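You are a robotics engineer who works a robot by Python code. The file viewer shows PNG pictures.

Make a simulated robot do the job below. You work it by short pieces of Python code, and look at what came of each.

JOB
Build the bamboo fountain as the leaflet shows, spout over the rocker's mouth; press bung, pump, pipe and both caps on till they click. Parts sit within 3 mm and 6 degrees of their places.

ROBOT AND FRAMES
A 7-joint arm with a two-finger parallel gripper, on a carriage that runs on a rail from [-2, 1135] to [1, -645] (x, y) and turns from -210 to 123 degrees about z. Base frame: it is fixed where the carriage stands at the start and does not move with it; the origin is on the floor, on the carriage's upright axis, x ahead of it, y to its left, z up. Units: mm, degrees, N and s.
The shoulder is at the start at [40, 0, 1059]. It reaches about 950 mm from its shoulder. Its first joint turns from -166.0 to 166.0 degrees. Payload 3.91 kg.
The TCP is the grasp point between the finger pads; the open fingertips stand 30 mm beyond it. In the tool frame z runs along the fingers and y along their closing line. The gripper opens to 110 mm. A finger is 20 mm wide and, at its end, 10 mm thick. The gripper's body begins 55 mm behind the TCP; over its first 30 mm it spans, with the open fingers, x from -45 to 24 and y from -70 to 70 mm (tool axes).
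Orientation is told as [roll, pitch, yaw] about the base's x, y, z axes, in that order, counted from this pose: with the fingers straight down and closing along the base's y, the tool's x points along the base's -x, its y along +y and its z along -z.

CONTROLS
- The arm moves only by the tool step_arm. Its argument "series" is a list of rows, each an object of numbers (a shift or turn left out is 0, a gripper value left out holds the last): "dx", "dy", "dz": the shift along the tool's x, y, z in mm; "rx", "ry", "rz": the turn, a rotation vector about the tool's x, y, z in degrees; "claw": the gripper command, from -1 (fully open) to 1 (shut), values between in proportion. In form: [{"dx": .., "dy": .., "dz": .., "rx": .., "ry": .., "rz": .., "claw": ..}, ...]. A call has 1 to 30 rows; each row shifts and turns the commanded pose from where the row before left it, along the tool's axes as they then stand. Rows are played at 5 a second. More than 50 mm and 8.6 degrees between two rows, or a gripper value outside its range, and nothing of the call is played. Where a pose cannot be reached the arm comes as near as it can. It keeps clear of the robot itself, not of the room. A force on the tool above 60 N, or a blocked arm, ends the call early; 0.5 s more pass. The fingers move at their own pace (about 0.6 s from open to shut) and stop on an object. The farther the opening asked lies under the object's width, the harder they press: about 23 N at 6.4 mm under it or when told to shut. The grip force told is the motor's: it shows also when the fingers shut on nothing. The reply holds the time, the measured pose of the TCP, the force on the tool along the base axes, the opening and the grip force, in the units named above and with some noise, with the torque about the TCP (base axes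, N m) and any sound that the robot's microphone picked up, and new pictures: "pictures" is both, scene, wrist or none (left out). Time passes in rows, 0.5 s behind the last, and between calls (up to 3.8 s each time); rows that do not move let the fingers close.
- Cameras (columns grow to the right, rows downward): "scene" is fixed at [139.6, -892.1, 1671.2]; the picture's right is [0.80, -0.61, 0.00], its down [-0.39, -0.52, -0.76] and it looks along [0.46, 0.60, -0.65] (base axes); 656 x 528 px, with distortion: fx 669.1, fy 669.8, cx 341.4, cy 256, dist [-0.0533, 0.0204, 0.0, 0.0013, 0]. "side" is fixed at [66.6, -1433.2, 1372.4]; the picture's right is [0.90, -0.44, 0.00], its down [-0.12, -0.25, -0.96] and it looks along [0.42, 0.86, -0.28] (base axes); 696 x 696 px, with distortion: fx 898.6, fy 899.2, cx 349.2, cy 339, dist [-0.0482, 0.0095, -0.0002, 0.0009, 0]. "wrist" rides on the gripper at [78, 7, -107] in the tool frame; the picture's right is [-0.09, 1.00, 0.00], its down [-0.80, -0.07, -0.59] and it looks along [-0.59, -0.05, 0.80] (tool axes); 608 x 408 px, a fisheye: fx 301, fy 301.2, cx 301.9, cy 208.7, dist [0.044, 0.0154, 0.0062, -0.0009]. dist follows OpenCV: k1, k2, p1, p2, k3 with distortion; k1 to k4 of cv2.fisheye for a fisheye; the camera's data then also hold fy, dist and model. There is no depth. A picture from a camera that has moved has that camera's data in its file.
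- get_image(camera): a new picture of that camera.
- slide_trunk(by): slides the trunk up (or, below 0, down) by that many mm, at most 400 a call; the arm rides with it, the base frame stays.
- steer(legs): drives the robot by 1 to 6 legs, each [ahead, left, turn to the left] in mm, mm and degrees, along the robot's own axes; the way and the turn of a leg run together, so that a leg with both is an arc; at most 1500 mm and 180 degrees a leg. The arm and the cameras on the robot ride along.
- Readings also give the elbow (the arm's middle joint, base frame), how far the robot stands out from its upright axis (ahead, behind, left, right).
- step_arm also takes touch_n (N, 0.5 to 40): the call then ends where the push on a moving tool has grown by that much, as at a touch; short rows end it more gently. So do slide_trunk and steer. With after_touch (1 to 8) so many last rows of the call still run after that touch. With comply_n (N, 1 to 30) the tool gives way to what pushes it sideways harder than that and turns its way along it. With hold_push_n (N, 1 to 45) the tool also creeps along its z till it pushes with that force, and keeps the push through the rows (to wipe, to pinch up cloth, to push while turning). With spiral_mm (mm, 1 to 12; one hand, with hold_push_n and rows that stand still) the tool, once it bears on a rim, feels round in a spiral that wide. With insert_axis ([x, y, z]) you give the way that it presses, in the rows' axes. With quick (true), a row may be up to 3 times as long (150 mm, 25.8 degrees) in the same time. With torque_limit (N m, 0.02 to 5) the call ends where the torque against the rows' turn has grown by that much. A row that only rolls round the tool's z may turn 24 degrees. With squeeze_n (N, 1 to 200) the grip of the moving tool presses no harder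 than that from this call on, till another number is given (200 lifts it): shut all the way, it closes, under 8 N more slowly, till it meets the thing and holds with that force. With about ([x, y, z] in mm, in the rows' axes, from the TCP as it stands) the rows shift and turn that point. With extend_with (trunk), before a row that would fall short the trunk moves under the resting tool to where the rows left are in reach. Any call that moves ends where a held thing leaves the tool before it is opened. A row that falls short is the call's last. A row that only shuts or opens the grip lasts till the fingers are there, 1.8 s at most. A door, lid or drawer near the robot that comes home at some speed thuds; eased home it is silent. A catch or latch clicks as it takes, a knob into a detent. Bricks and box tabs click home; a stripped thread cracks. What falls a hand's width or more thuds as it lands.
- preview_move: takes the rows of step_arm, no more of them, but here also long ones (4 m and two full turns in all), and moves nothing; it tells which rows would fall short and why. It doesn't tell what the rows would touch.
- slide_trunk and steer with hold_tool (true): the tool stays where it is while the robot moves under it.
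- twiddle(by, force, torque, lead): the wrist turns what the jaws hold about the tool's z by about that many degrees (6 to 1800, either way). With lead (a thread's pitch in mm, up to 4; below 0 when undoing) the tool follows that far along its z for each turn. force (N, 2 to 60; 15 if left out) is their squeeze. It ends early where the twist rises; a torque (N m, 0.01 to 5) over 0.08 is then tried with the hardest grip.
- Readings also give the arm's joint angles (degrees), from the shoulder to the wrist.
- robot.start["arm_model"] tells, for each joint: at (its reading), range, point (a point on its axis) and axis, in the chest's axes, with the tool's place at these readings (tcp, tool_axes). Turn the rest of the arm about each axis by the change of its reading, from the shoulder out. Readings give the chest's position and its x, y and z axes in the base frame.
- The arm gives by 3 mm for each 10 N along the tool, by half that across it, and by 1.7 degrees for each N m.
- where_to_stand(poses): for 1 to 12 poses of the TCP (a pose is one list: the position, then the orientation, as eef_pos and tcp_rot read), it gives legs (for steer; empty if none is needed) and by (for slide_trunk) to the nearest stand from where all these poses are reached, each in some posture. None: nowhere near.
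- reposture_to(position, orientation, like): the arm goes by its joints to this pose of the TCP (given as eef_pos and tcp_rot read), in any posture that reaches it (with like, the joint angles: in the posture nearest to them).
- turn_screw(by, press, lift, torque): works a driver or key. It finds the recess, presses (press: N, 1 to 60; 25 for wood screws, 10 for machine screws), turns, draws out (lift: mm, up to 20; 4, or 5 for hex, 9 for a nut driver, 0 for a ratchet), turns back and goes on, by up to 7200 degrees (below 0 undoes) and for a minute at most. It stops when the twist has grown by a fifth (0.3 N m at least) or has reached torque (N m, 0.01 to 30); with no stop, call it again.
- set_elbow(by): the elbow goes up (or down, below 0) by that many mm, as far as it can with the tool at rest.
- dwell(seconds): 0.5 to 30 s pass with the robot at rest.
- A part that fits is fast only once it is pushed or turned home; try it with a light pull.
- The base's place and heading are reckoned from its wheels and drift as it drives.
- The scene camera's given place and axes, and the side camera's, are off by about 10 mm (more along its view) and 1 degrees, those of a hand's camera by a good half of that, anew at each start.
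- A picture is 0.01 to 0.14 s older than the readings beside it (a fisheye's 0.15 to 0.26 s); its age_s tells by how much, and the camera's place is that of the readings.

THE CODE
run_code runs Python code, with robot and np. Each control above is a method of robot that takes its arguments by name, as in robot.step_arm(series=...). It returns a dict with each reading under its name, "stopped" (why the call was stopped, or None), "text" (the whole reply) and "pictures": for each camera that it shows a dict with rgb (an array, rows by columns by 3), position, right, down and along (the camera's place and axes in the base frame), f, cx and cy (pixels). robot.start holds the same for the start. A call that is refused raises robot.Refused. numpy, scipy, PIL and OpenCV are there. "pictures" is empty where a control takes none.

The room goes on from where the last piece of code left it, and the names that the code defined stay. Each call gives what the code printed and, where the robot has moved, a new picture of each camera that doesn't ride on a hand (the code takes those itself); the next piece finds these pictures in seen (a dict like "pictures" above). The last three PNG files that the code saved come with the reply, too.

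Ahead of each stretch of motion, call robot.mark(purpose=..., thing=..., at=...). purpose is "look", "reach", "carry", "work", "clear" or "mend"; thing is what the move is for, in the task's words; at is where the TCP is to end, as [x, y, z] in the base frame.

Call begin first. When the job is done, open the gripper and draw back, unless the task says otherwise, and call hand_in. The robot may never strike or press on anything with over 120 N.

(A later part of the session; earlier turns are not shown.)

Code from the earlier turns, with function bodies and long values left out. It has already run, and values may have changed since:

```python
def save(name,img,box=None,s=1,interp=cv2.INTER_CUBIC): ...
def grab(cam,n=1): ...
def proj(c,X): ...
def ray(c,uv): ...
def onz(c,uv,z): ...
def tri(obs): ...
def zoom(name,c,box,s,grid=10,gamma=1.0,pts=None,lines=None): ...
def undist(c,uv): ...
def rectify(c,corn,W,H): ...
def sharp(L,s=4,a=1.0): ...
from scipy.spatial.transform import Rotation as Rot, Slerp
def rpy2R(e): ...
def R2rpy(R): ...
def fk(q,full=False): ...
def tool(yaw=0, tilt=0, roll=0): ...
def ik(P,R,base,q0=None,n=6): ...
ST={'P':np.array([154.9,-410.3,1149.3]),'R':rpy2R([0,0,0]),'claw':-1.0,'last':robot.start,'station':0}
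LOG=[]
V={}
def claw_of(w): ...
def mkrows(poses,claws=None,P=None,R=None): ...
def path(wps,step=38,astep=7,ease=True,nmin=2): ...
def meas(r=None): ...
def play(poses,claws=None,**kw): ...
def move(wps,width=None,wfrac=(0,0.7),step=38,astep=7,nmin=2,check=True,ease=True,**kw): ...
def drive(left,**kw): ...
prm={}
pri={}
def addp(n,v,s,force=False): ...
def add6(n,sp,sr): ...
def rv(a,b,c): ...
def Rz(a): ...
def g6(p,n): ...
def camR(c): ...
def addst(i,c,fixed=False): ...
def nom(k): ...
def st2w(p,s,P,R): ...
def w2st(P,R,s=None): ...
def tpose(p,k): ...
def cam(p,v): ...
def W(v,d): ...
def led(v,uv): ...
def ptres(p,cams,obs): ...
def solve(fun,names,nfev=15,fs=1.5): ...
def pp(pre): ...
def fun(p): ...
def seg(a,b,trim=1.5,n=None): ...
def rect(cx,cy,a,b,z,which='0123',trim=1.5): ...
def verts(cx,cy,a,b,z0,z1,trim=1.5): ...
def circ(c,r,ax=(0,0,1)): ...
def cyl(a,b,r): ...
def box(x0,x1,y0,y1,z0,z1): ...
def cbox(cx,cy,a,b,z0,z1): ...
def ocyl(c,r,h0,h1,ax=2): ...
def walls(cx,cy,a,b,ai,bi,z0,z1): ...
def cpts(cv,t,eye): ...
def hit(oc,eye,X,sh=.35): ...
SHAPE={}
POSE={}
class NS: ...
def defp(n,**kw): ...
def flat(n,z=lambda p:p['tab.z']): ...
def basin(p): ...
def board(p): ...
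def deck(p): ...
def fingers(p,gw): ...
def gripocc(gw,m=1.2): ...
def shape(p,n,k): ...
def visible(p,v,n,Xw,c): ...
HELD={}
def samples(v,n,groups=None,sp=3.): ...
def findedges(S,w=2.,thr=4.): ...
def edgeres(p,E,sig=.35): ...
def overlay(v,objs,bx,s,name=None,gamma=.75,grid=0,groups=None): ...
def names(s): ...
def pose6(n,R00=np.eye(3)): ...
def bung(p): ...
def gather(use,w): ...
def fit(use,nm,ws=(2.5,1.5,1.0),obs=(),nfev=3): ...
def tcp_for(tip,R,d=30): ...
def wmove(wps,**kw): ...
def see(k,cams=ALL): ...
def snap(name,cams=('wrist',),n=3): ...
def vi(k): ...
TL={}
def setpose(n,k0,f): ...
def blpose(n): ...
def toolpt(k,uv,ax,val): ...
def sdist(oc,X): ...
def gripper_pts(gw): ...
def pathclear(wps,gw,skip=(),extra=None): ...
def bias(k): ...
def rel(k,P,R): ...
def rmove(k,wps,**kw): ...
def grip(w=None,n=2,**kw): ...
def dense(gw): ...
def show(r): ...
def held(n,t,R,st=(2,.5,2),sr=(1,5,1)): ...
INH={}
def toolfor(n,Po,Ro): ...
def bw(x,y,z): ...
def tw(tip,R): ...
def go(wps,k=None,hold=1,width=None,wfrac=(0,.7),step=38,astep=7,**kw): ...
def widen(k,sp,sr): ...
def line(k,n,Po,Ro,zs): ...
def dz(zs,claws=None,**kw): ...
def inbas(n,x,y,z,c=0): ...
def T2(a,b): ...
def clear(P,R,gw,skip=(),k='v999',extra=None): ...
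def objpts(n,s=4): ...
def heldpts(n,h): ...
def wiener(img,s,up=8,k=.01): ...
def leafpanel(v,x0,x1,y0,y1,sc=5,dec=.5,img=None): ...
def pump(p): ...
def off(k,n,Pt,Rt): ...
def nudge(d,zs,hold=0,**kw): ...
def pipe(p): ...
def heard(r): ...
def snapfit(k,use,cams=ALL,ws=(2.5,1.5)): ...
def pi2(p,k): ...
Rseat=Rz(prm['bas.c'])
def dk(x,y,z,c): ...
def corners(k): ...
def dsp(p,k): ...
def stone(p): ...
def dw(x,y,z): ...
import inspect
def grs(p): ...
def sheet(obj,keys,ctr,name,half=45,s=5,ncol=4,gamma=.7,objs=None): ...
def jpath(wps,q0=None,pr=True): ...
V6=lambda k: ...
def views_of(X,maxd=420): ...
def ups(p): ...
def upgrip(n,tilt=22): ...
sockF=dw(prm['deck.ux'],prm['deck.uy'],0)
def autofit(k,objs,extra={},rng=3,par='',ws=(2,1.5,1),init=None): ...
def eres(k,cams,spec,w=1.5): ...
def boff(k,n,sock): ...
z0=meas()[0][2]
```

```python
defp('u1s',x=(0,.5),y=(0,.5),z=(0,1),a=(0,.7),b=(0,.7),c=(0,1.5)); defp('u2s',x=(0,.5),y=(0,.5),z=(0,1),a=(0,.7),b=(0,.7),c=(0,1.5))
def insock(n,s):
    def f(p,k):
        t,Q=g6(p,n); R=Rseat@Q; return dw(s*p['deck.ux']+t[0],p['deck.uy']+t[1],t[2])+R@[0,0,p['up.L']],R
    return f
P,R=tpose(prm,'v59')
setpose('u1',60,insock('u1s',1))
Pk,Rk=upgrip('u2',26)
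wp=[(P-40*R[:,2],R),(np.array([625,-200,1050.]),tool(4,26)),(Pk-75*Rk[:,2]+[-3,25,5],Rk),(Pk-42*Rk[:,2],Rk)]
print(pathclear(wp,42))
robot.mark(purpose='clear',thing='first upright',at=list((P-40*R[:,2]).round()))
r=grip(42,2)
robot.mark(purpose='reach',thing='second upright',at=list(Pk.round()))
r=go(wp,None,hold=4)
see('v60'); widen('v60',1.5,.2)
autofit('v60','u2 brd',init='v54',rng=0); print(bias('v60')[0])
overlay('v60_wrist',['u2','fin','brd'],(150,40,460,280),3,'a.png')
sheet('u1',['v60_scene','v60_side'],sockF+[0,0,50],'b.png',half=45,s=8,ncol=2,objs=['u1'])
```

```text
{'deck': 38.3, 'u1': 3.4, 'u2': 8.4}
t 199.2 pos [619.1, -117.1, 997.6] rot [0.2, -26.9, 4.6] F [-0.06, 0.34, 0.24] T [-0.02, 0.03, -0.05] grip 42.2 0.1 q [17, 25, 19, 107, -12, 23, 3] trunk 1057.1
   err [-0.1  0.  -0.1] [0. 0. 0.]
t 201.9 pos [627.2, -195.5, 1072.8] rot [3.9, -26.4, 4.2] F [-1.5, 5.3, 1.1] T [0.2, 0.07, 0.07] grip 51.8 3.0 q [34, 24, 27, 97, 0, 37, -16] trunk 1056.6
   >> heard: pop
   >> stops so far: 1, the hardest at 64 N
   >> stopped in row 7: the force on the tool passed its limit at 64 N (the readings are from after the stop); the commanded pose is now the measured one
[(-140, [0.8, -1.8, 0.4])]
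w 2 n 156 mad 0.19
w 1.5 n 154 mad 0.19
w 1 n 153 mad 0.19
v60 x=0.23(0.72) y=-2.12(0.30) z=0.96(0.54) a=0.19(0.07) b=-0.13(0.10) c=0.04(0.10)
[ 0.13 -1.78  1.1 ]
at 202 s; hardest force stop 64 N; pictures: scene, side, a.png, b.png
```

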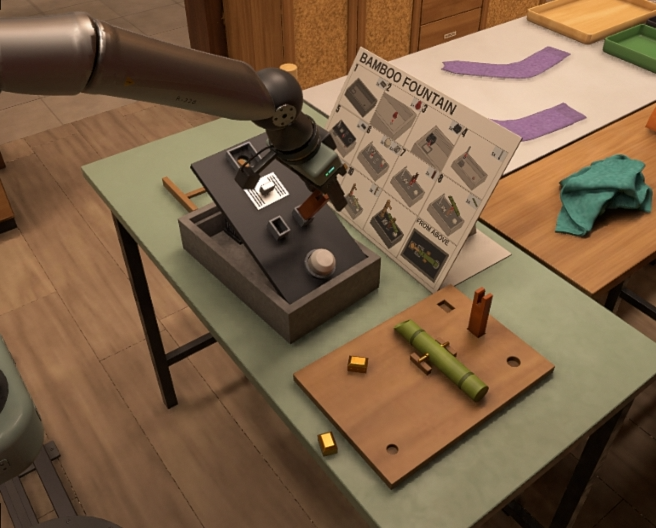

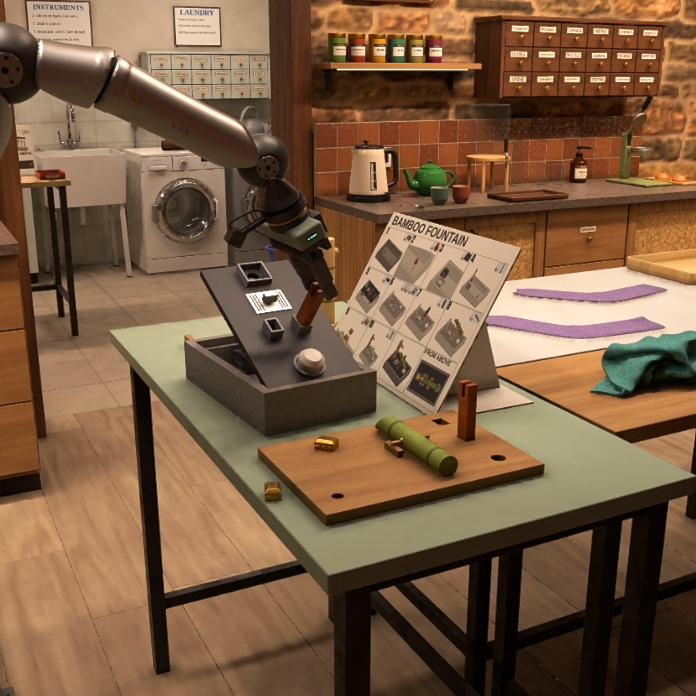

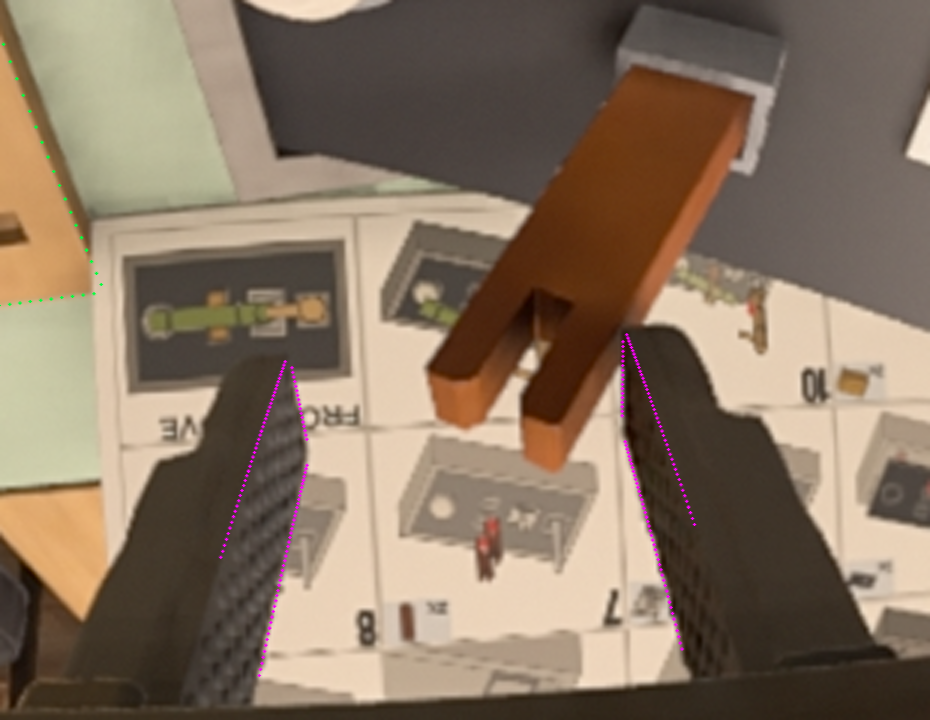

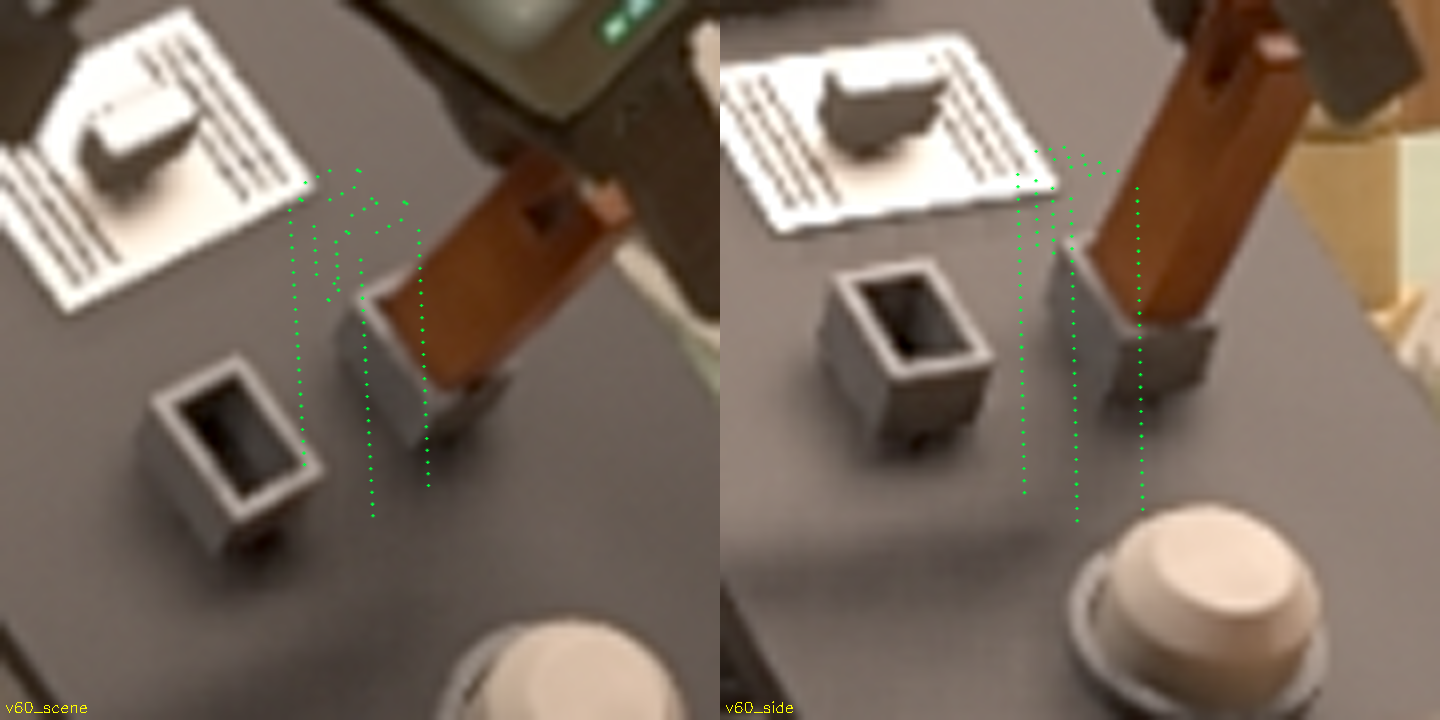

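```python
print(ST['last']['text'])
see('v60')
zoom('a.png',V['v60_scene'],(160,110,400,350),5,20,.55)
zoom('b.png',V['v60_side'],(170,230,390,440),5.5,20,.55)
zoom('c.png',V['v60_wrist'],(0,0,608,408),2.2,20,.6)
```

```text
clock: 201.9
eef_pos: [627.2, -195.5, 1072.8]
tcp_rot: [3.9, -26.4, 4.2]
contact_force: [-1.5, 5.3, 1.1]
ft_torque: [0.2, 0.07, 0.07]
grip_width: 51.8
grip_force: 3.0
joint angles: [33.5, 23.6, 26.9, 97.0, 0.1, 37.0, -16.3]
elbow: [202.7, -191.3, 1394.3]
joints allow a turn about the tool's z of: [230.0, -200.0]
trunk travel left (down, up): [-503.0, 87.0]
robot x, y, heading: [3.0, -101.3, 0.1]
stands out: [652.0, 209.0, 1449.0, 752.0]
chest position: [-0.5, -102.9, 1056.6]
chest axes: [[1.0, -0.0015, 0.0002], [0.0015, 1.0, -0.0004], [-0.0002, 0.0004, 1.0]]
heard: pop
stops so far: 1, the hardest at 64 N
stopped in row 7: the force on the tool passed its limit at 64 N (the readings are from after the stop); the commanded pose is now the measured one
at 202 s; pictures: a.png, b.png, c.png
```

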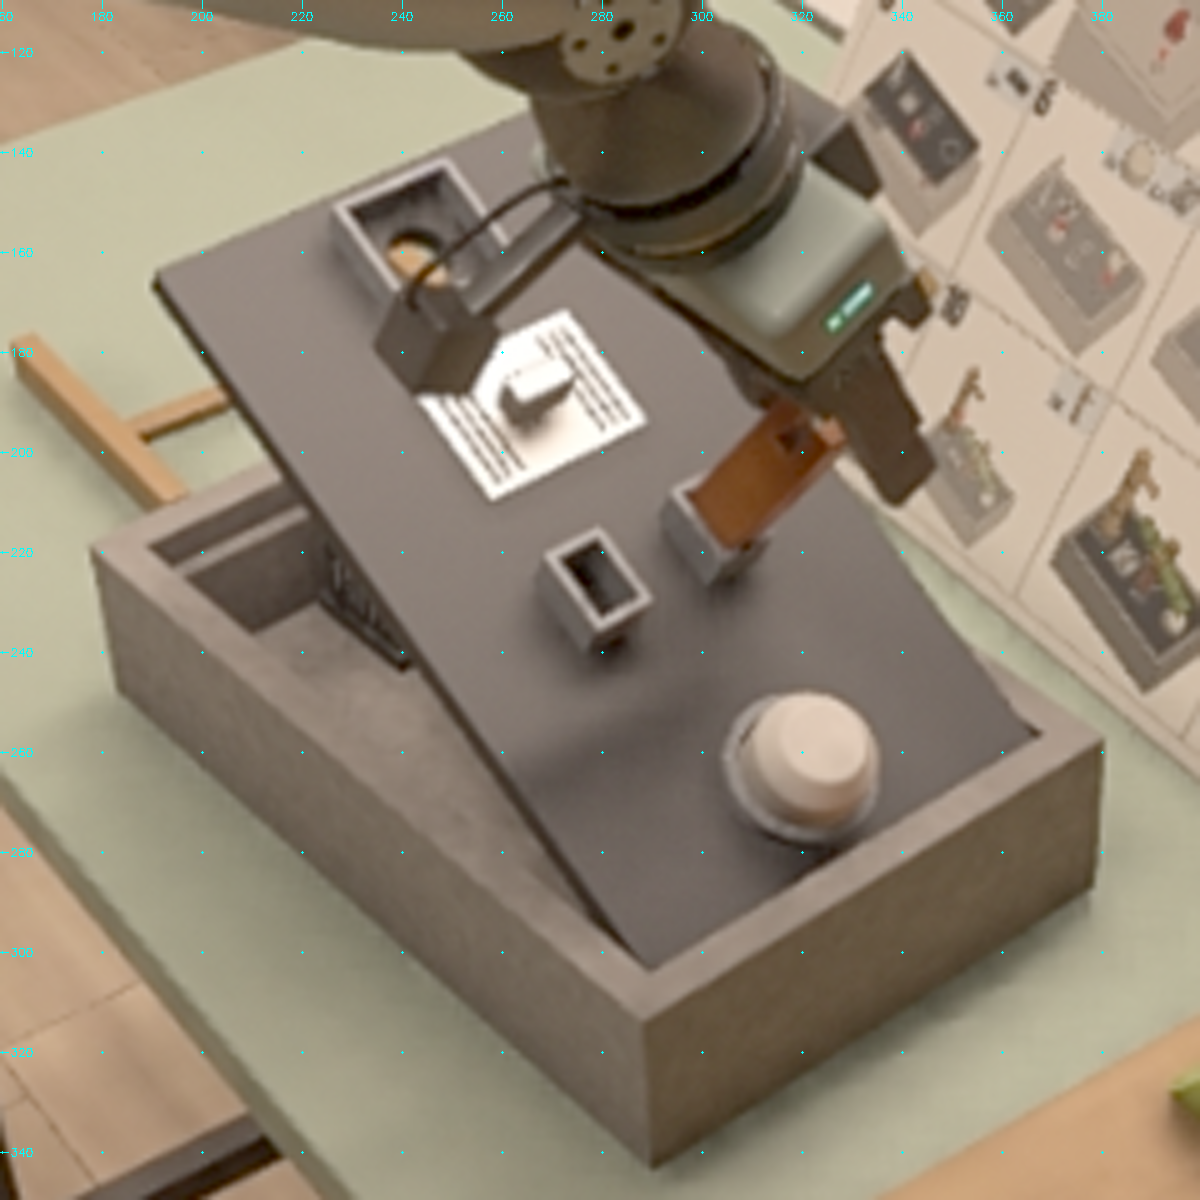

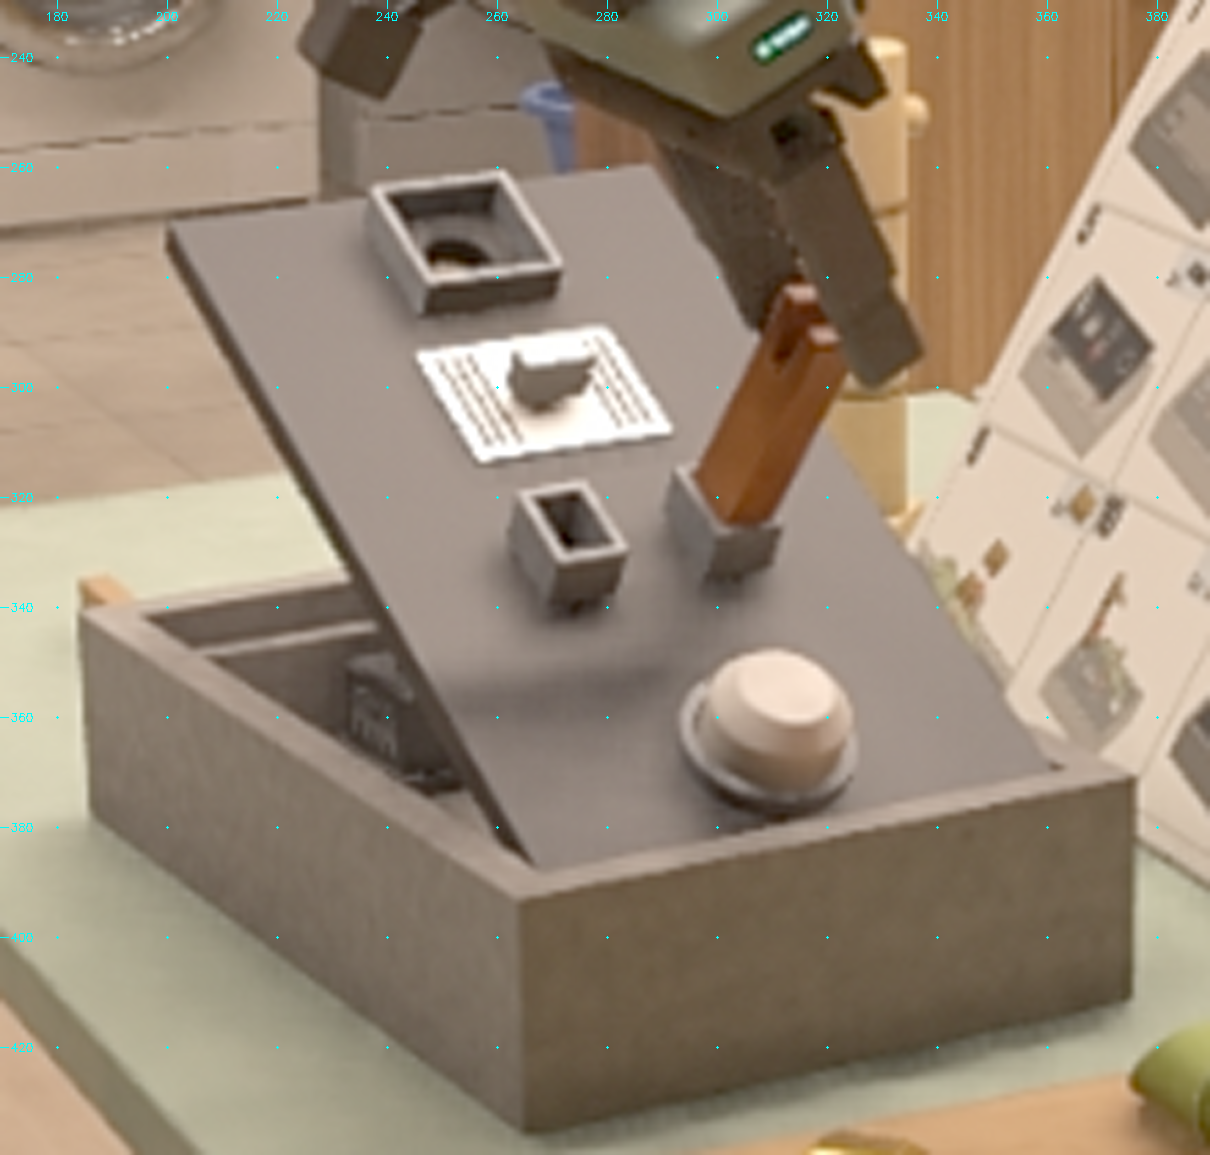

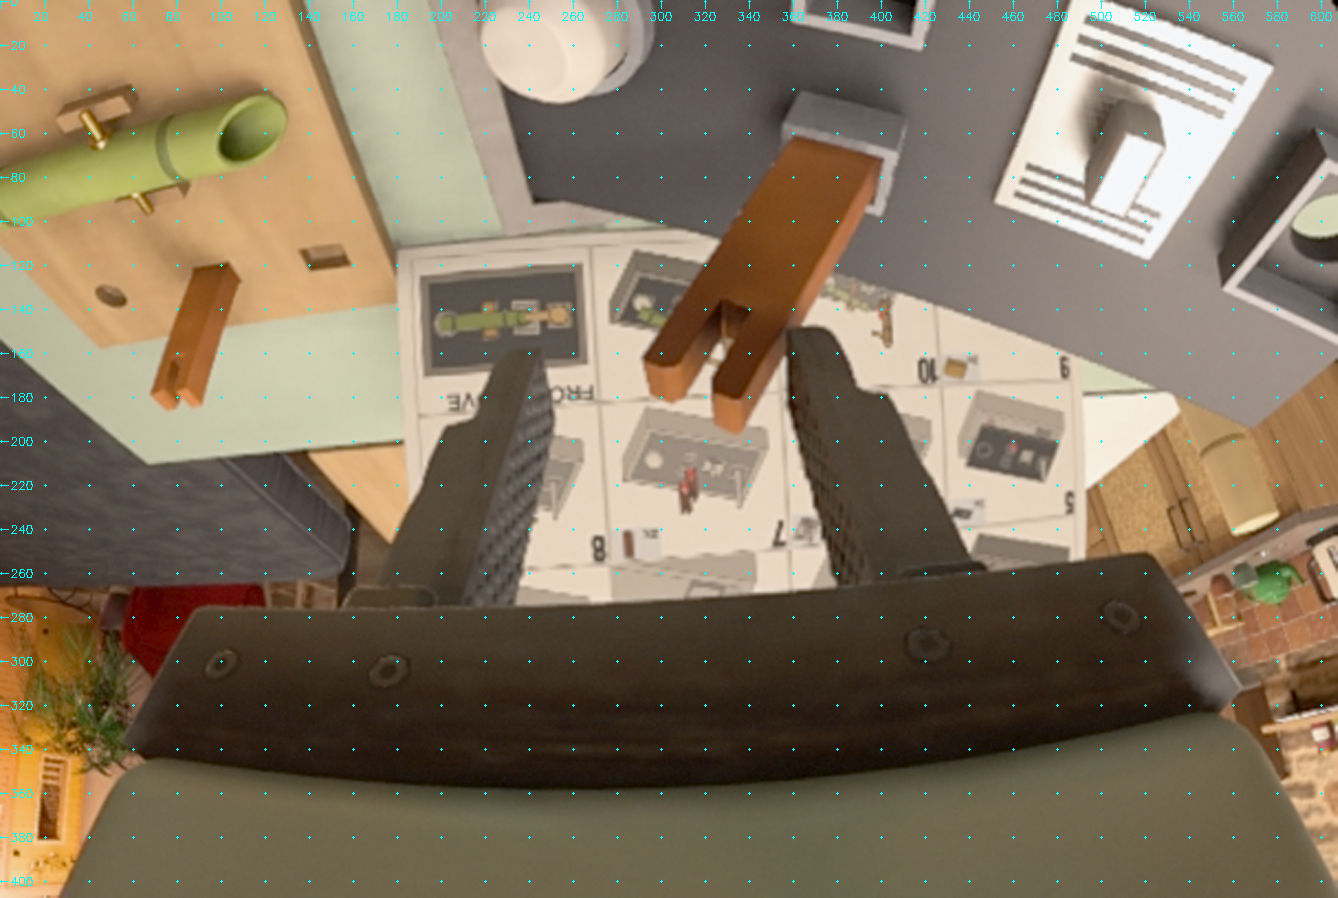

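```python
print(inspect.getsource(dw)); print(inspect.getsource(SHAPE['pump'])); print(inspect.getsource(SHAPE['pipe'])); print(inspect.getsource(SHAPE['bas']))
pp('pump pipe bas ds')
print({n:[e[0] for e in TL[n]] for n in TL})
for n in ['pump','pipe','deck','bung']: print(n,POSE[n](prm,'v59'))
```

```text
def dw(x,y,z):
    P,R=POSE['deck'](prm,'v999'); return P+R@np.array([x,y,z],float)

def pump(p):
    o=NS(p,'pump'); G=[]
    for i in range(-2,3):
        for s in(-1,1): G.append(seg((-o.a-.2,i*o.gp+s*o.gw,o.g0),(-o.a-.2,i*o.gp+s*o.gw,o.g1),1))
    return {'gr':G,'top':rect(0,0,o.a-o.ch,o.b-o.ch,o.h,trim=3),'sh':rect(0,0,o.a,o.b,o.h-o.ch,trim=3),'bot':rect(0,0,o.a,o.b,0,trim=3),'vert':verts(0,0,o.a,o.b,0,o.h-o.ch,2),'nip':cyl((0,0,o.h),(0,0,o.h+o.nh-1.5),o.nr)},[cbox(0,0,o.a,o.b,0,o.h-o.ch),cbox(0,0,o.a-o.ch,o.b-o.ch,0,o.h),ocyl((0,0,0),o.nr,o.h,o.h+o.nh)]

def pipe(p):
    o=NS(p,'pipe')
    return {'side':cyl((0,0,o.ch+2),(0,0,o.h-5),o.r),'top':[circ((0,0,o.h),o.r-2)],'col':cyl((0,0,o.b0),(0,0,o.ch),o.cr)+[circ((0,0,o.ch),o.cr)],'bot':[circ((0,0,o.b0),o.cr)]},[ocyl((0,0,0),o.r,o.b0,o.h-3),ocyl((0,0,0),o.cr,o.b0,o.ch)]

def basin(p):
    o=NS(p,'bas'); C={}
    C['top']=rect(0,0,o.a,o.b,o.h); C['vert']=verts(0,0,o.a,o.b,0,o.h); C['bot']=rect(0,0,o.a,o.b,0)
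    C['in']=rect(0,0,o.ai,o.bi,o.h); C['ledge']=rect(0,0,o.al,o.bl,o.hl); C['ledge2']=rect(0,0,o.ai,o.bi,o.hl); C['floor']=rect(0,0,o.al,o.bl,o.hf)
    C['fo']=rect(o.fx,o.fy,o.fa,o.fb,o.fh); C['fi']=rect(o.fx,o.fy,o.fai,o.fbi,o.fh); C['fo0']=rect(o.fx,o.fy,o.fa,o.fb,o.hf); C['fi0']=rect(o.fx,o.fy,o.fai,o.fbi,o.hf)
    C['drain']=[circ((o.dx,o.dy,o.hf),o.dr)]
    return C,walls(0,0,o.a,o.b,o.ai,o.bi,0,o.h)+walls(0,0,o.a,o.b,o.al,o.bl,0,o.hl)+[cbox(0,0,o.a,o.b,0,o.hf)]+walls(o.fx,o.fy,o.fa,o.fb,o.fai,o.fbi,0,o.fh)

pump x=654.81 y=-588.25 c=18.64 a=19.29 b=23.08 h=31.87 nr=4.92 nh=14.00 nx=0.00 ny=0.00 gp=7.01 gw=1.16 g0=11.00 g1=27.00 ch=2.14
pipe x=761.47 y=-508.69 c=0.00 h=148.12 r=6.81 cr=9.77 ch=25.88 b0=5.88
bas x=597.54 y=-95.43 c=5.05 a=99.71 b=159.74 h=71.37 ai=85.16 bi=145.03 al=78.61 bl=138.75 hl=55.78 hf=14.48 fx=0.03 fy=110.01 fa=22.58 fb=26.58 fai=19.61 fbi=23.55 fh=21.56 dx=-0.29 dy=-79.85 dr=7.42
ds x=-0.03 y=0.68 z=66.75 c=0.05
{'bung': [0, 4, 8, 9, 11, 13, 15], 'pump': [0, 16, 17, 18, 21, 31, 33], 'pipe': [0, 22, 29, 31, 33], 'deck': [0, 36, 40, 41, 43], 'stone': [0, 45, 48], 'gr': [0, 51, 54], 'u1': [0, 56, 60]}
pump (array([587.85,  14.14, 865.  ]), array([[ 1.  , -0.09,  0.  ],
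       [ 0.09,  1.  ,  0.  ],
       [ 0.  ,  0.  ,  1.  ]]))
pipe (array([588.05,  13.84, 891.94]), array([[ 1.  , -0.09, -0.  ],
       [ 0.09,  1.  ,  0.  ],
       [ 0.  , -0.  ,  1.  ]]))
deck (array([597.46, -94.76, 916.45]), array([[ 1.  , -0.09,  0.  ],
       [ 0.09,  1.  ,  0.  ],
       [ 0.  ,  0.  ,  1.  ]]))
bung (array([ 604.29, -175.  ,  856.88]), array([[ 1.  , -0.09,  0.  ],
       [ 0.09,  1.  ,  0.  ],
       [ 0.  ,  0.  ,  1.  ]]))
at 202 s; pictures: none, as the robot has not moved
```

```python
DSEAT=POSE['deck'](prm,'v59')
def dw(x,y,z): return DSEAT[0]+DSEAT[1]@np.array([x,y,z],float)
HINGE=np.array([0,-143.7,-11.])
def tilted(n):
    def f(p,k):
        t,Q=g6(p,n); R=DSEAT[1]@Q; return dw(*(HINGE+t))-R@HINGE,R
    return f
defp('dt',x=(0,2),y=(3,5),z=(0,3),a=(26,5),b=(0,2),c=(0,2))
setpose('deck',60,tilted('dt'))
def ondeck(t,Q=np.eye(3)):
    def f(p,k):
        P,R=POSE['deck'](p,k); tt=t(p) if callable(t) else t; return P+R@np.array(tt,float),R@(Q(p) if callable(Q) else Q)
    return f
setpose('gr',60,ondeck((0,44.8,0),Rz(180))); setpose('stone',60,ondeck((0,-110.5,0)))
defp('u1t',x=(0,.5),y=(0,.7),z=(0,2),a=(3,3),b=(0,2),c=(0,2))
def u1on(n,s=1):
    def f(p,k):
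        P,R=POSE['deck'](p,k); t,Q=g6(p,n); return P+R@(np.array([s*p['deck.ux'],p['deck.uy'],0])+t+Q@[0,0,p['up.L']]),R@Q
    return f
setpose('u1',60,u1on('u1t'))
sheet('deck',['v60_scene','v60_side'],dw(0,0,20),'a.png',half=110,s=4,ncol=2,objs=['deck','gr','pump','pipe','bas','u1'])
```

```text
at 202 s; pictures: a.png
```

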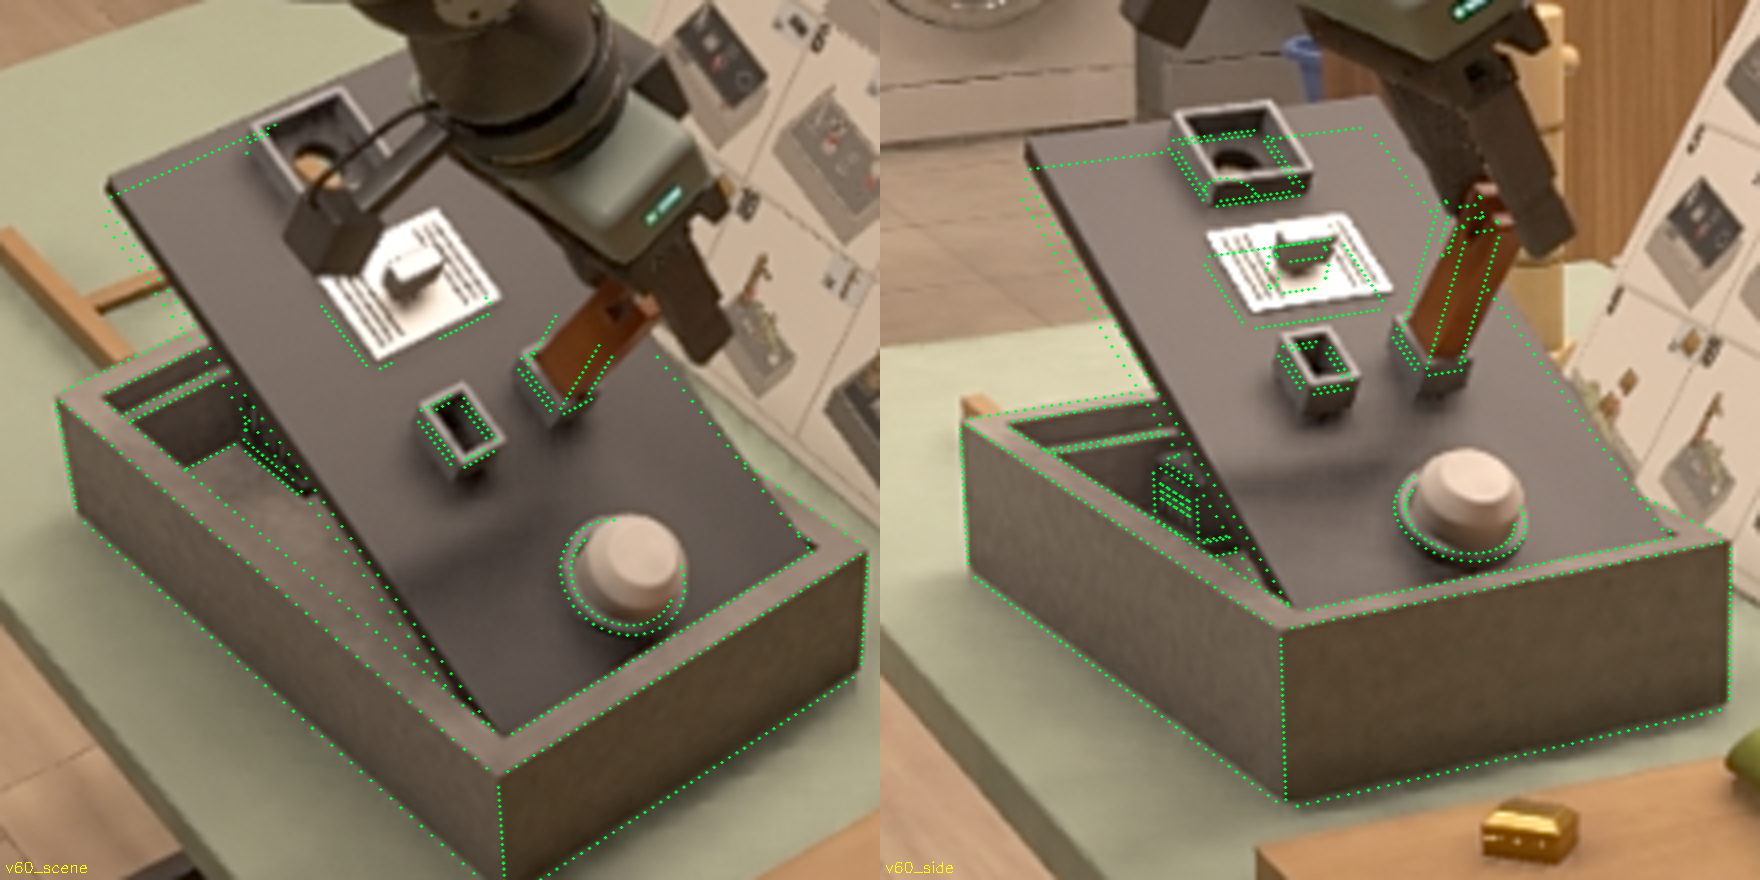

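```python
prm['dt.a']=28.5; prm['dt.y']=4.5; prm['u1t.a']=6.; prm['u1t.b']=2.
for c in 'xyzabc': prm['v60.'+c]=0.
prm['v60.y']=-1.5
use={'v60_scene':'deck:top,po,pi,uo,ui gr:ft','v60_side':'deck:top,po,pi,uo,ui gr:ft'}
fit(use,'dt',ws=(3,2.5,2,1.5)); pp('dt')
sheet('deck',['v60_scene','v60_side'],dw(0,0,30),'a.png',half=110,s=4,ncol=2,objs=['deck','gr','pump','pipe','u1'])
overlay('v60_wrist',['deck','gr','u1','stone','bas','brd','u2','fin'],(0,0,608,280),2.5,'b.png')
```

```text
w 3 n 313 mad 0.59
w 2.5 n 313 mad 0.23
w 2 n 310 mad 0.22
w 1.5 n 311 mad 0.22
dt x=0.60(0.31) y=3.56(0.36) z=1.22(0.32) a=29.28(0.10) b=-0.13(0.11) c=-0.02(0.09)
at 202 s; pictures: a.png, b.png
```

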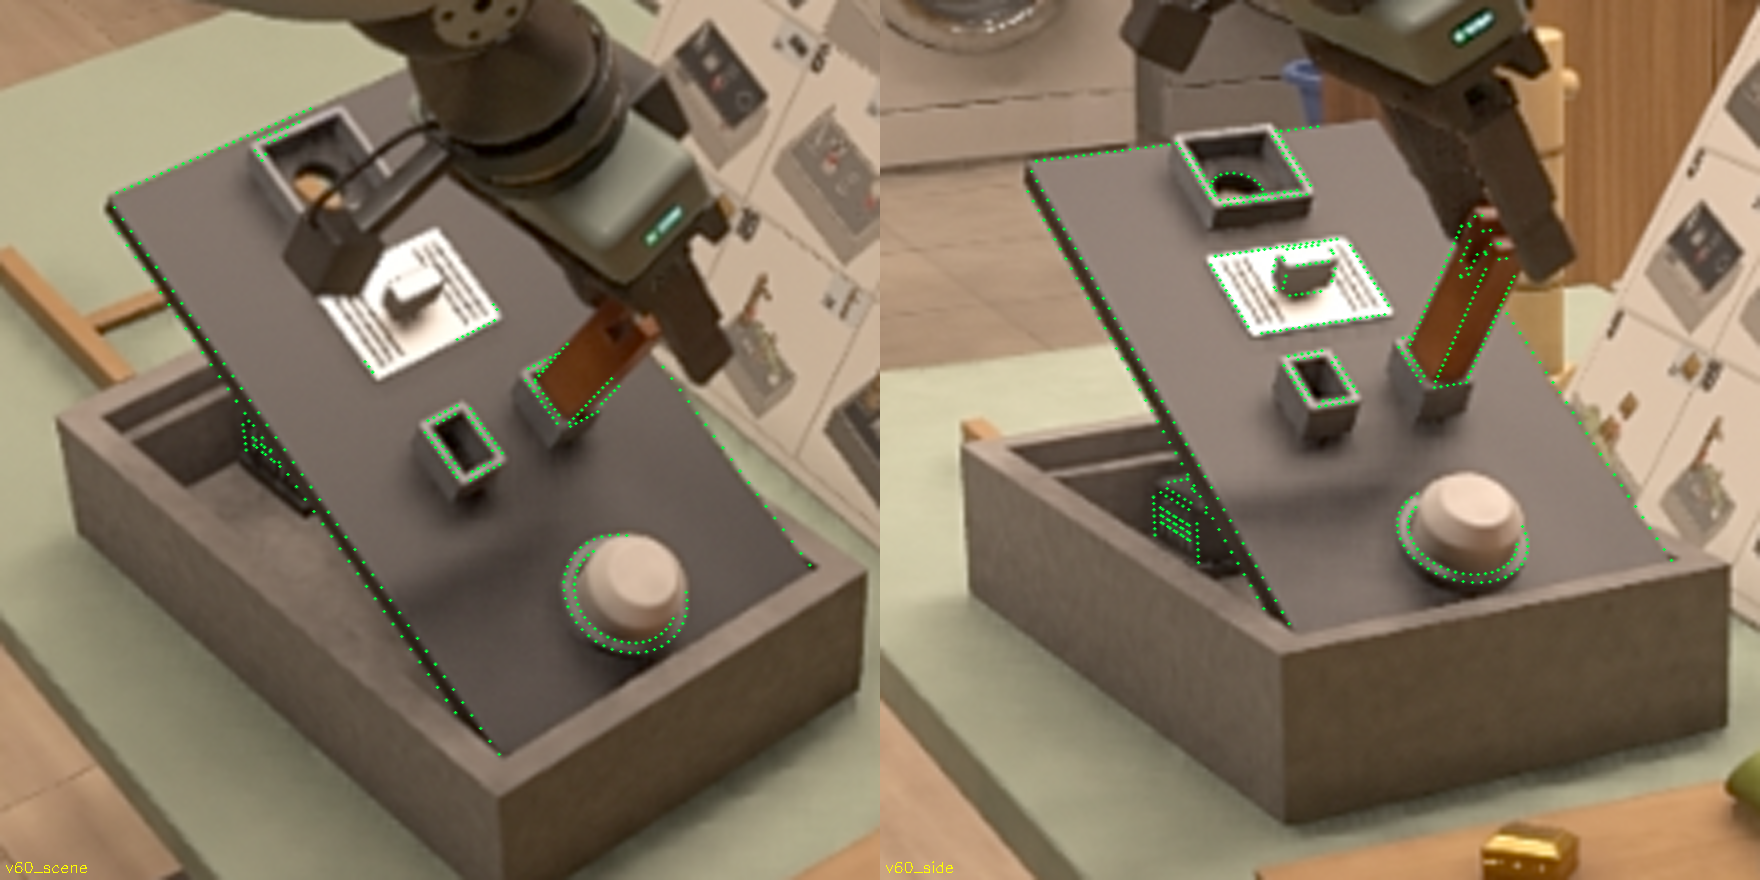

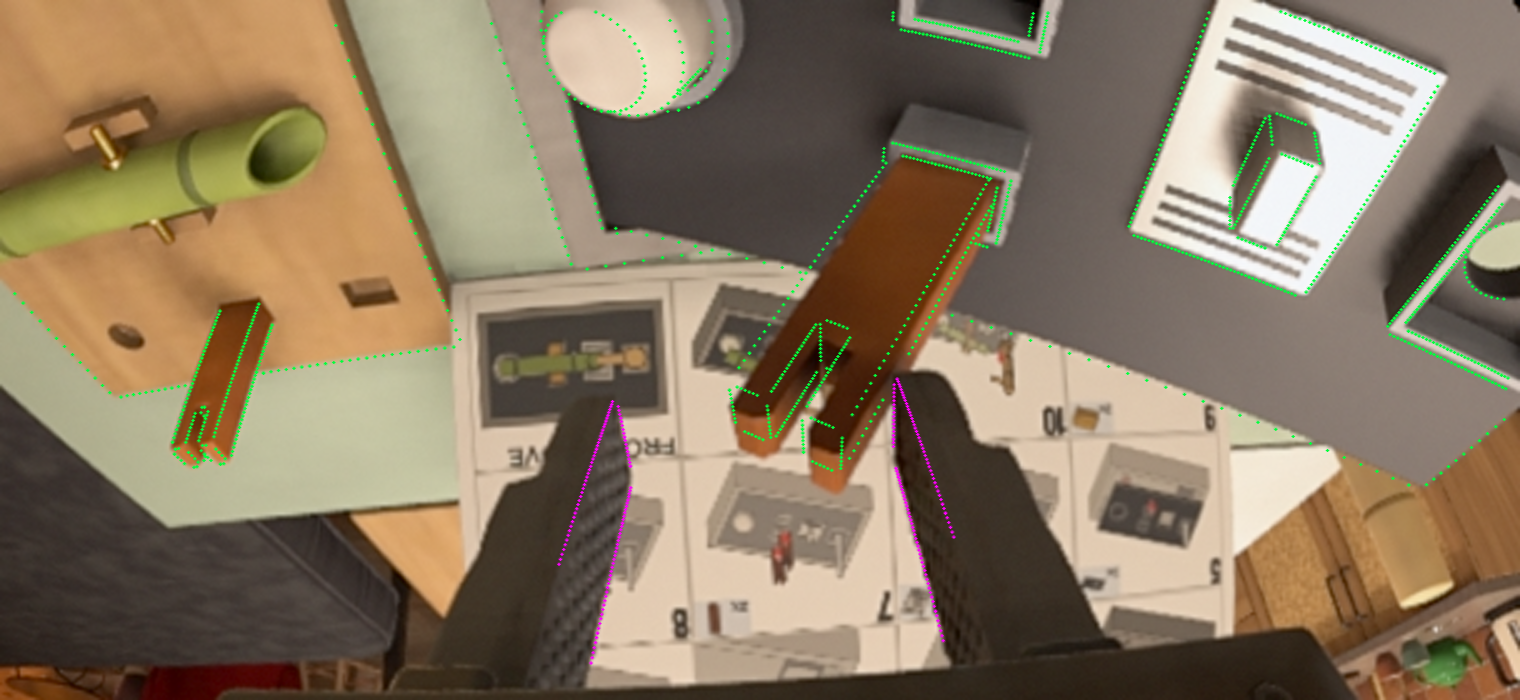

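```python
prm['u1t.a']=8.; prm['u1t.b']=3.5; prm['u1t.z']=2.
prm['v60.y']=-3.
fit({'v60_wrist':'deck:top,po,pi,uo,ui gr:ft,ht u2 brd bas','v60_scene':'deck:top,po,pi,uo,ui gr:ft','v60_side':'deck:top,po,pi,uo,ui gr:ft'},V6('v60')+' dt',ws=(3,2,1.5)); pp('v60 dt')
for c,v in zip('xyzabc',(.7,.7,4,4,4,3)): pri['u1t.'+c]=(prm['u1t.'+c],v)
fit({'v60_wrist':'u1:v,t,sv,sb','v60_scene':'u1:v,t','v60_side':'u1:v,t'},'u1t',ws=(3,3,2,1.5,1)); pp('u1t')
overlay('v60_wrist',['deck','gr','u1','stone','bas','brd','u2','fin'],(200,0,608,280),3.5,'b.png')
print(list(INH))
for n in INH:
    t,Q=INH[n](prm); print(n,t.round(1),np.round(Q,2).tolist())
for r in LOG:
    if 105<r['clock']<150: print(r['clock'],r['eef_pos'],r['tcp_rot'],r['contact_force'],r['ft_torque'],r['grip_width'],heard(r))
```

```text
w 3 n 867 mad 0.31
w 2 n 861 mad 0.3
w 1.5 n 860 mad 0.3
v60 x=0.61(0.12) y=-2.18(0.12) z=-0.14(0.08) a=0.09(0.03) b=-0.18(0.05) c=0.02(0.03)
dt x=1.16(0.14) y=4.58(0.15) z=0.82(0.16) a=29.25(0.05) b=-0.20(0.07) c=-0.05(0.04)
w 3 n 138 mad 1.42
w 3 n 152 mad 1.37
w 2 n 131 mad 0.84
w 1.5 n 110 mad 0.51
w 1 n 101 mad 0.46
u1t x=0.57(0.29) y=2.01(0.13) z=2.25(0.15) a=8.53(0.13) b=2.21(0.31) c=-0.55(0.39)
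['hb', 'hp', 'hp2', 'hq', 'hp3', 'hd', 'hd2', 'hd3', 'hs', 'hg', 'h1']
hb [-4.7 -0.2 47.3] [[-0.94, -0.0, 0.35], [0.0, 1.0, 0.01], [-0.35, 0.01, -0.94]]
hp [ 8.8 -0.1 37.1] [[-0.78, -0.0, -0.62], [-0.0, 1.0, -0.0], [0.62, 0.0, -0.78]]
hp2 [ 8.6 -0.1 40. ] [[0.01, -0.92, -0.38], [-1.0, -0.0, -0.0], [0.0, 0.38, -0.92]]
hq [ 41.4   0.2 101.7] [[-0.91, -0.05, -0.41], [-0.05, 1.0, -0.0], [0.41, 0.02, -0.91]]
hp3 [32.6  0.1 57.5] [[-0.77, 0.0, -0.64], [0.01, 1.0, -0.0], [0.64, -0.01, -0.77]]
hd [18.8 -0.5 32.5] [[-0.0, 1.0, 0.0], [1.0, 0.0, -0.0], [-0.0, 0.0, -1.0]]
hd2 [18.  -0.5 33.6] [[0.0, 1.0, 0.06], [1.0, -0.0, -0.0], [-0.0, 0.06, -1.0]]
hd3 [17.9 -0.5 33.7] [[0.0, 1.0, 0.07], [1.0, -0.0, -0.0], [-0.0, 0.07, -1.0]]
hs [-0.3 -0.1 37.6] [[-0.09, 1.0, 0.0], [1.0, 0.09, 0.01], [0.01, 0.0, -1.0]]
hg [-6.8  0.3 38.6] [[-0.0, -0.92, 0.4], [-1.0, 0.01, 0.01], [-0.01, -0.4, -0.92]]
h1 [-12.2  -0.1  -9.7] [[-0.89, -0.0, -0.45], [-0.0, 1.0, 0.0], [0.45, 0.0, -0.89]]
105.4 [576.4, 14.4, 932.6] [-0.1, -39.9, 4.9] [-0.3, 0.7, -2.0] [-0.04, -0.01, 0.01] 19.4 ['heard: pop']
108.2 [575.0, 14.1, 939.0] [-0.2, -39.9, 4.9] [-0.1, 0.0, -1.5] [-0.01, 0.03, -0.02] 18.4 []
109.6 [576.2, 12.6, 929.4] [-0.2, -39.9, 4.7] [-1.4, 0.0, 3.1] [-0.01, -0.01, 0.03] 18.4 []
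110.8 [576.1, 12.6, 929.7] [-0.2, -39.9, 4.7] [0.6, -0.2, -0.3] [0.0, -0.01, 0.02] 24.7 []
112.0 [576.2, 12.8, 927.2] [0.1, -40.4, 4.7] [-1.5, -0.5, 11.4] [-0.02, -0.08, -0.02] 24.8 ['heard: snap']
113.1 [577.6, 12.5, 929.1] [0.0, -39.9, 4.7] [0.3, -0.2, -0.4] [-0.01, -0.02, 0.02] 24.4 []
114.2 [577.1, 14.3, 929.3] [0.0, -39.9, 4.7] [0.1, 1.0, -0.5] [-0.03, 0.01, -0.01] 19.1 []
115.3 [577.1, 14.4, 929.3] [0.0, -39.9, 4.7] [0.1, 0.5, -2.3] [-0.01, -0.02, 0.01] 19.1 []
116.0 [578.0, 15.5, 929.8] [0.0, -39.9, 4.7] [-1.0, -0.1, -0.6] [-0.02, 0.02, -0.01] 30.1 []
118.0 [501.5, 39.0, 1069.0] [0.0, -10.0, -0.5] [0.2, -0.6, 0.1] [0.02, 0.01, -0.01] 30.1 []
126.7 [504.0, 33.3, 1069.2] [0.0, -10.0, -0.6] [-0.1, 0.1, 0.4] [0.01, -0.01, -0.01] 30.1 []
129.4 [647.9, 195.7, 948.5] [-0.1, -0.2, 0.2] [0.1, 0.2, -0.3] [-0.04, 0.02, 0.02] 92.2 []
130.8 [649.1, 195.2, 913.0] [0.2, 0.3, 0.2] [-0.1, -0.9, -0.9] [-0.04, -0.02, -0.02] 86.0 []
131.6 [649.1, 195.4, 912.9] [0.2, 0.3, 0.2] [0.3, -0.1, 0.3] [0.01, 0.0, 0.0] 74.8 []
133.1 [649.8, 194.8, 937.3] [0.2, 0.2, 0.2] [1.1, 0.1, -5.1] [-0.02, -0.12, 0.0] 74.8 []
137.8 [601.4, -114.5, 1095.8] [-0.2, 0.2, -84.7] [-0.1, 0.3, -4.9] [-0.1, -0.01, 0.01] 74.8 []
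139.6 [598.3, -113.9, 1065.8] [0.2, 0.3, -85.2] [-0.6, 0.3, -5.0] [-0.04, -0.01, -0.05] 74.8 []
141.8 [598.1, -114.5, 967.7] [0.2, 0.3, -85.2] [0.0, -0.4, -6.0] [-0.1, -0.05, -0.01] 74.8 []
142.9 [598.7, -113.9, 966.1] [0.2, 0.3, -85.2] [-1.3, -0.5, -5.2] [-0.07, 0.05, 0.02] 74.8 []
144.9 [597.6, -114.2, 958.2] [-0.1, 0.4, -84.5] [-0.2, 0.5, -5.5] [-0.14, 0.02, -0.01] 74.8 []
146.5 [597.6, -114.4, 958.3] [-0.2, 1.0, -85.1] [0.1, 0.2, -5.7] [-0.13, -0.06, -0.03] 74.8 []
147.6 [598.2, -113.0, 958.8] [0.0, 1.5, -85.1] [0.2, -1.9, -6.1] [-0.18, -0.05, 0.05] 74.8 []
149.9 [599.1, -115.2, 948.5] [0.0, 4.2, -84.9] [-0.2, 0.1, -5.1] [0.01, -0.06, 0.01] 74.8 []
at 202 s; pictures: b.png
```

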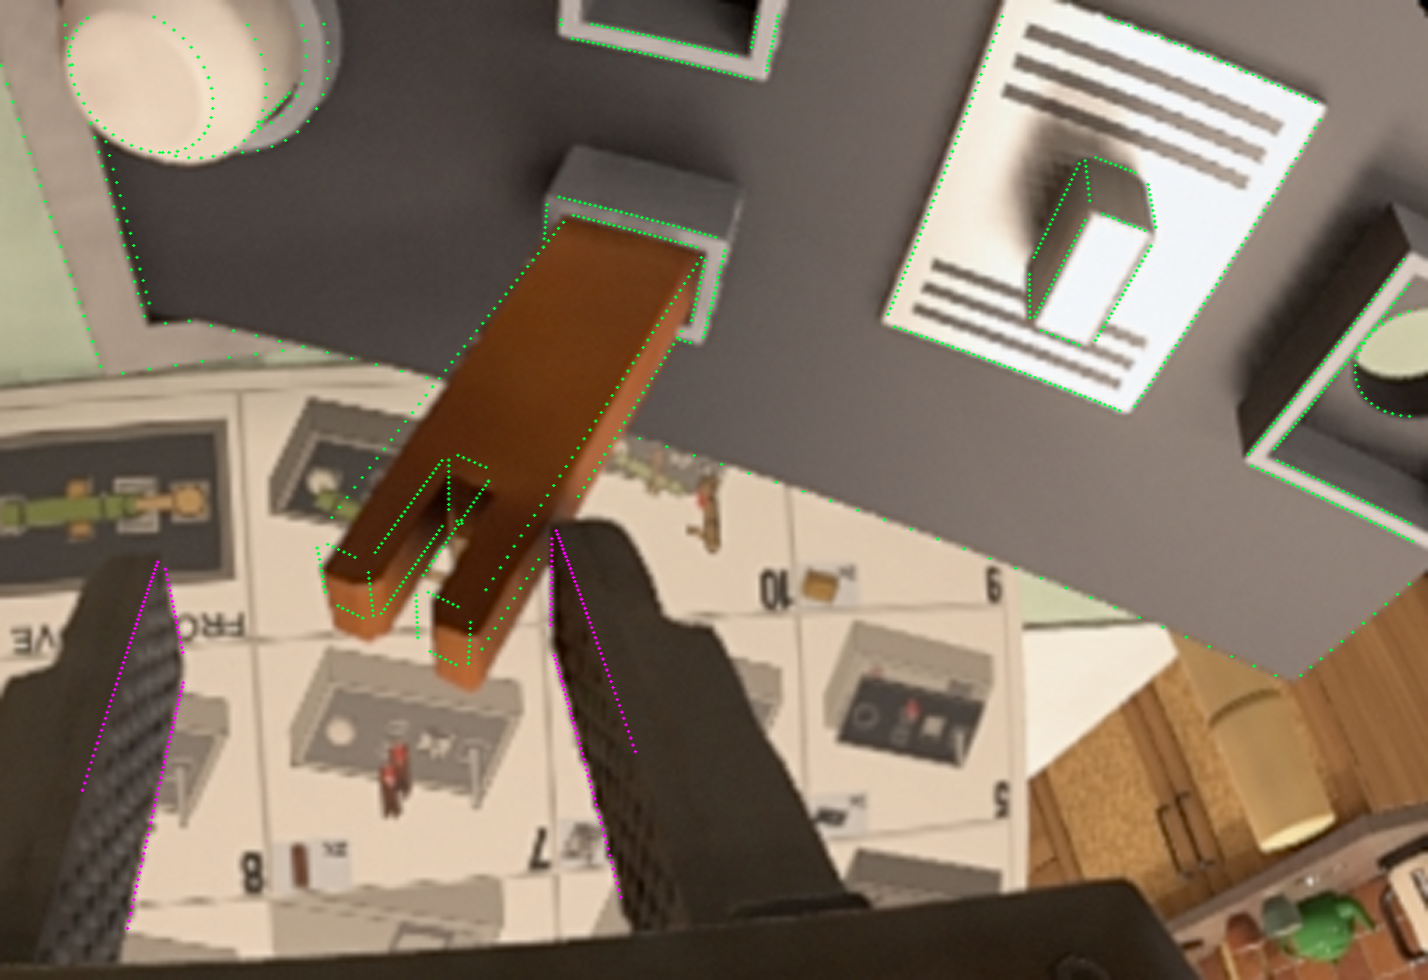

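```python
P,R=tpose(prm,'v60'); C0=P+R@np.array([0,25.9,30]); Hw=dw(*(HINGE+g6(prm,'dt')[0])); ax=DSEAT[1][:,0]
print(C0,Hw,DSEAT[1].T@(C0-Hw))
ARC=dict(a=0.,P0=ST['P'].copy(),R0=ST['R'].copy())
def arc(a): return Rot.from_rotvec(-np.radians(a)*ax).apply(C0-Hw)+Hw-C0
print(arc(3),arc(29))
def lower(a1,step=.5,hold=3,**kw):
    aa=list(np.arange(ARC['a']+step,a1+1e-6,step)); aa+=[aa[-1]]*hold
    r=play([(ARC['P0']+arc(a),ARC['R0']) for a in aa],**kw); ARC['a']=a1; return r
robot.mark(purpose='mend',thing='deck',at=list((P+arc(3)).round()))
r=lower(3)
see('v61'); widen('v61',1.5,.2)
defp('dt2',**{c:(prm['dt.'+c],s) for c,s in zip('xyzabc',(1,1.5,1,4,1,1))}); setpose('deck',61,tilted('dt2')); prm['dt2.a']-=1.3
fit({'v61_scene':'deck:top,po,pi,uo,ui gr:ft','v61_side':'deck:top,po,pi,uo,ui gr:ft'},'dt2',ws=(3,3,2,1.5)); pp('dt2')
sheet('deck',['v61_scene','v61_side'],dw(0,0,30),'a.png',half=110,s=4,ncol=2,objs=['deck','gr','pump','pipe','u1'])
zoom('b.png',V['v61_wrist'],(0,0,608,300),2,0,.6)
```

```text
[ 637.75 -167.36 1047.71] [ 610.98 -233.22  906.27] [ 32.52  63.22 141.44]
[-0.65  7.29 -3.5 ] [ -5.39  60.4  -48.38]
t 203.8 pos [625.4, -185.4, 1069.7] rot [3.8, -26.6, 4.3] F [-0.42, 6.62, 1.67] T [0.25, 0.02, 0.03] grip 51.9 3.5 q [32, 23, 27, 98, 0, 36, -15] trunk 1056.7
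   >> stops so far: 1, the hardest at 64 N
   err [-1.1  2.8  0.4] [-0.07 -0.21  0.06]
w 3 n 212 mad 1.9
w 3 n 244 mad 1.84
w 2 n 235 mad 1.23
w 1.5 n 240 mad 0.9
dt2 x=0.37(0.38) y=3.86(0.48) z=-0.59(0.41) a=28.48(0.12) b=-0.71(0.14) c=2.02(0.13)
at 204 s; pictures: scene, side, a.png, b.png
```

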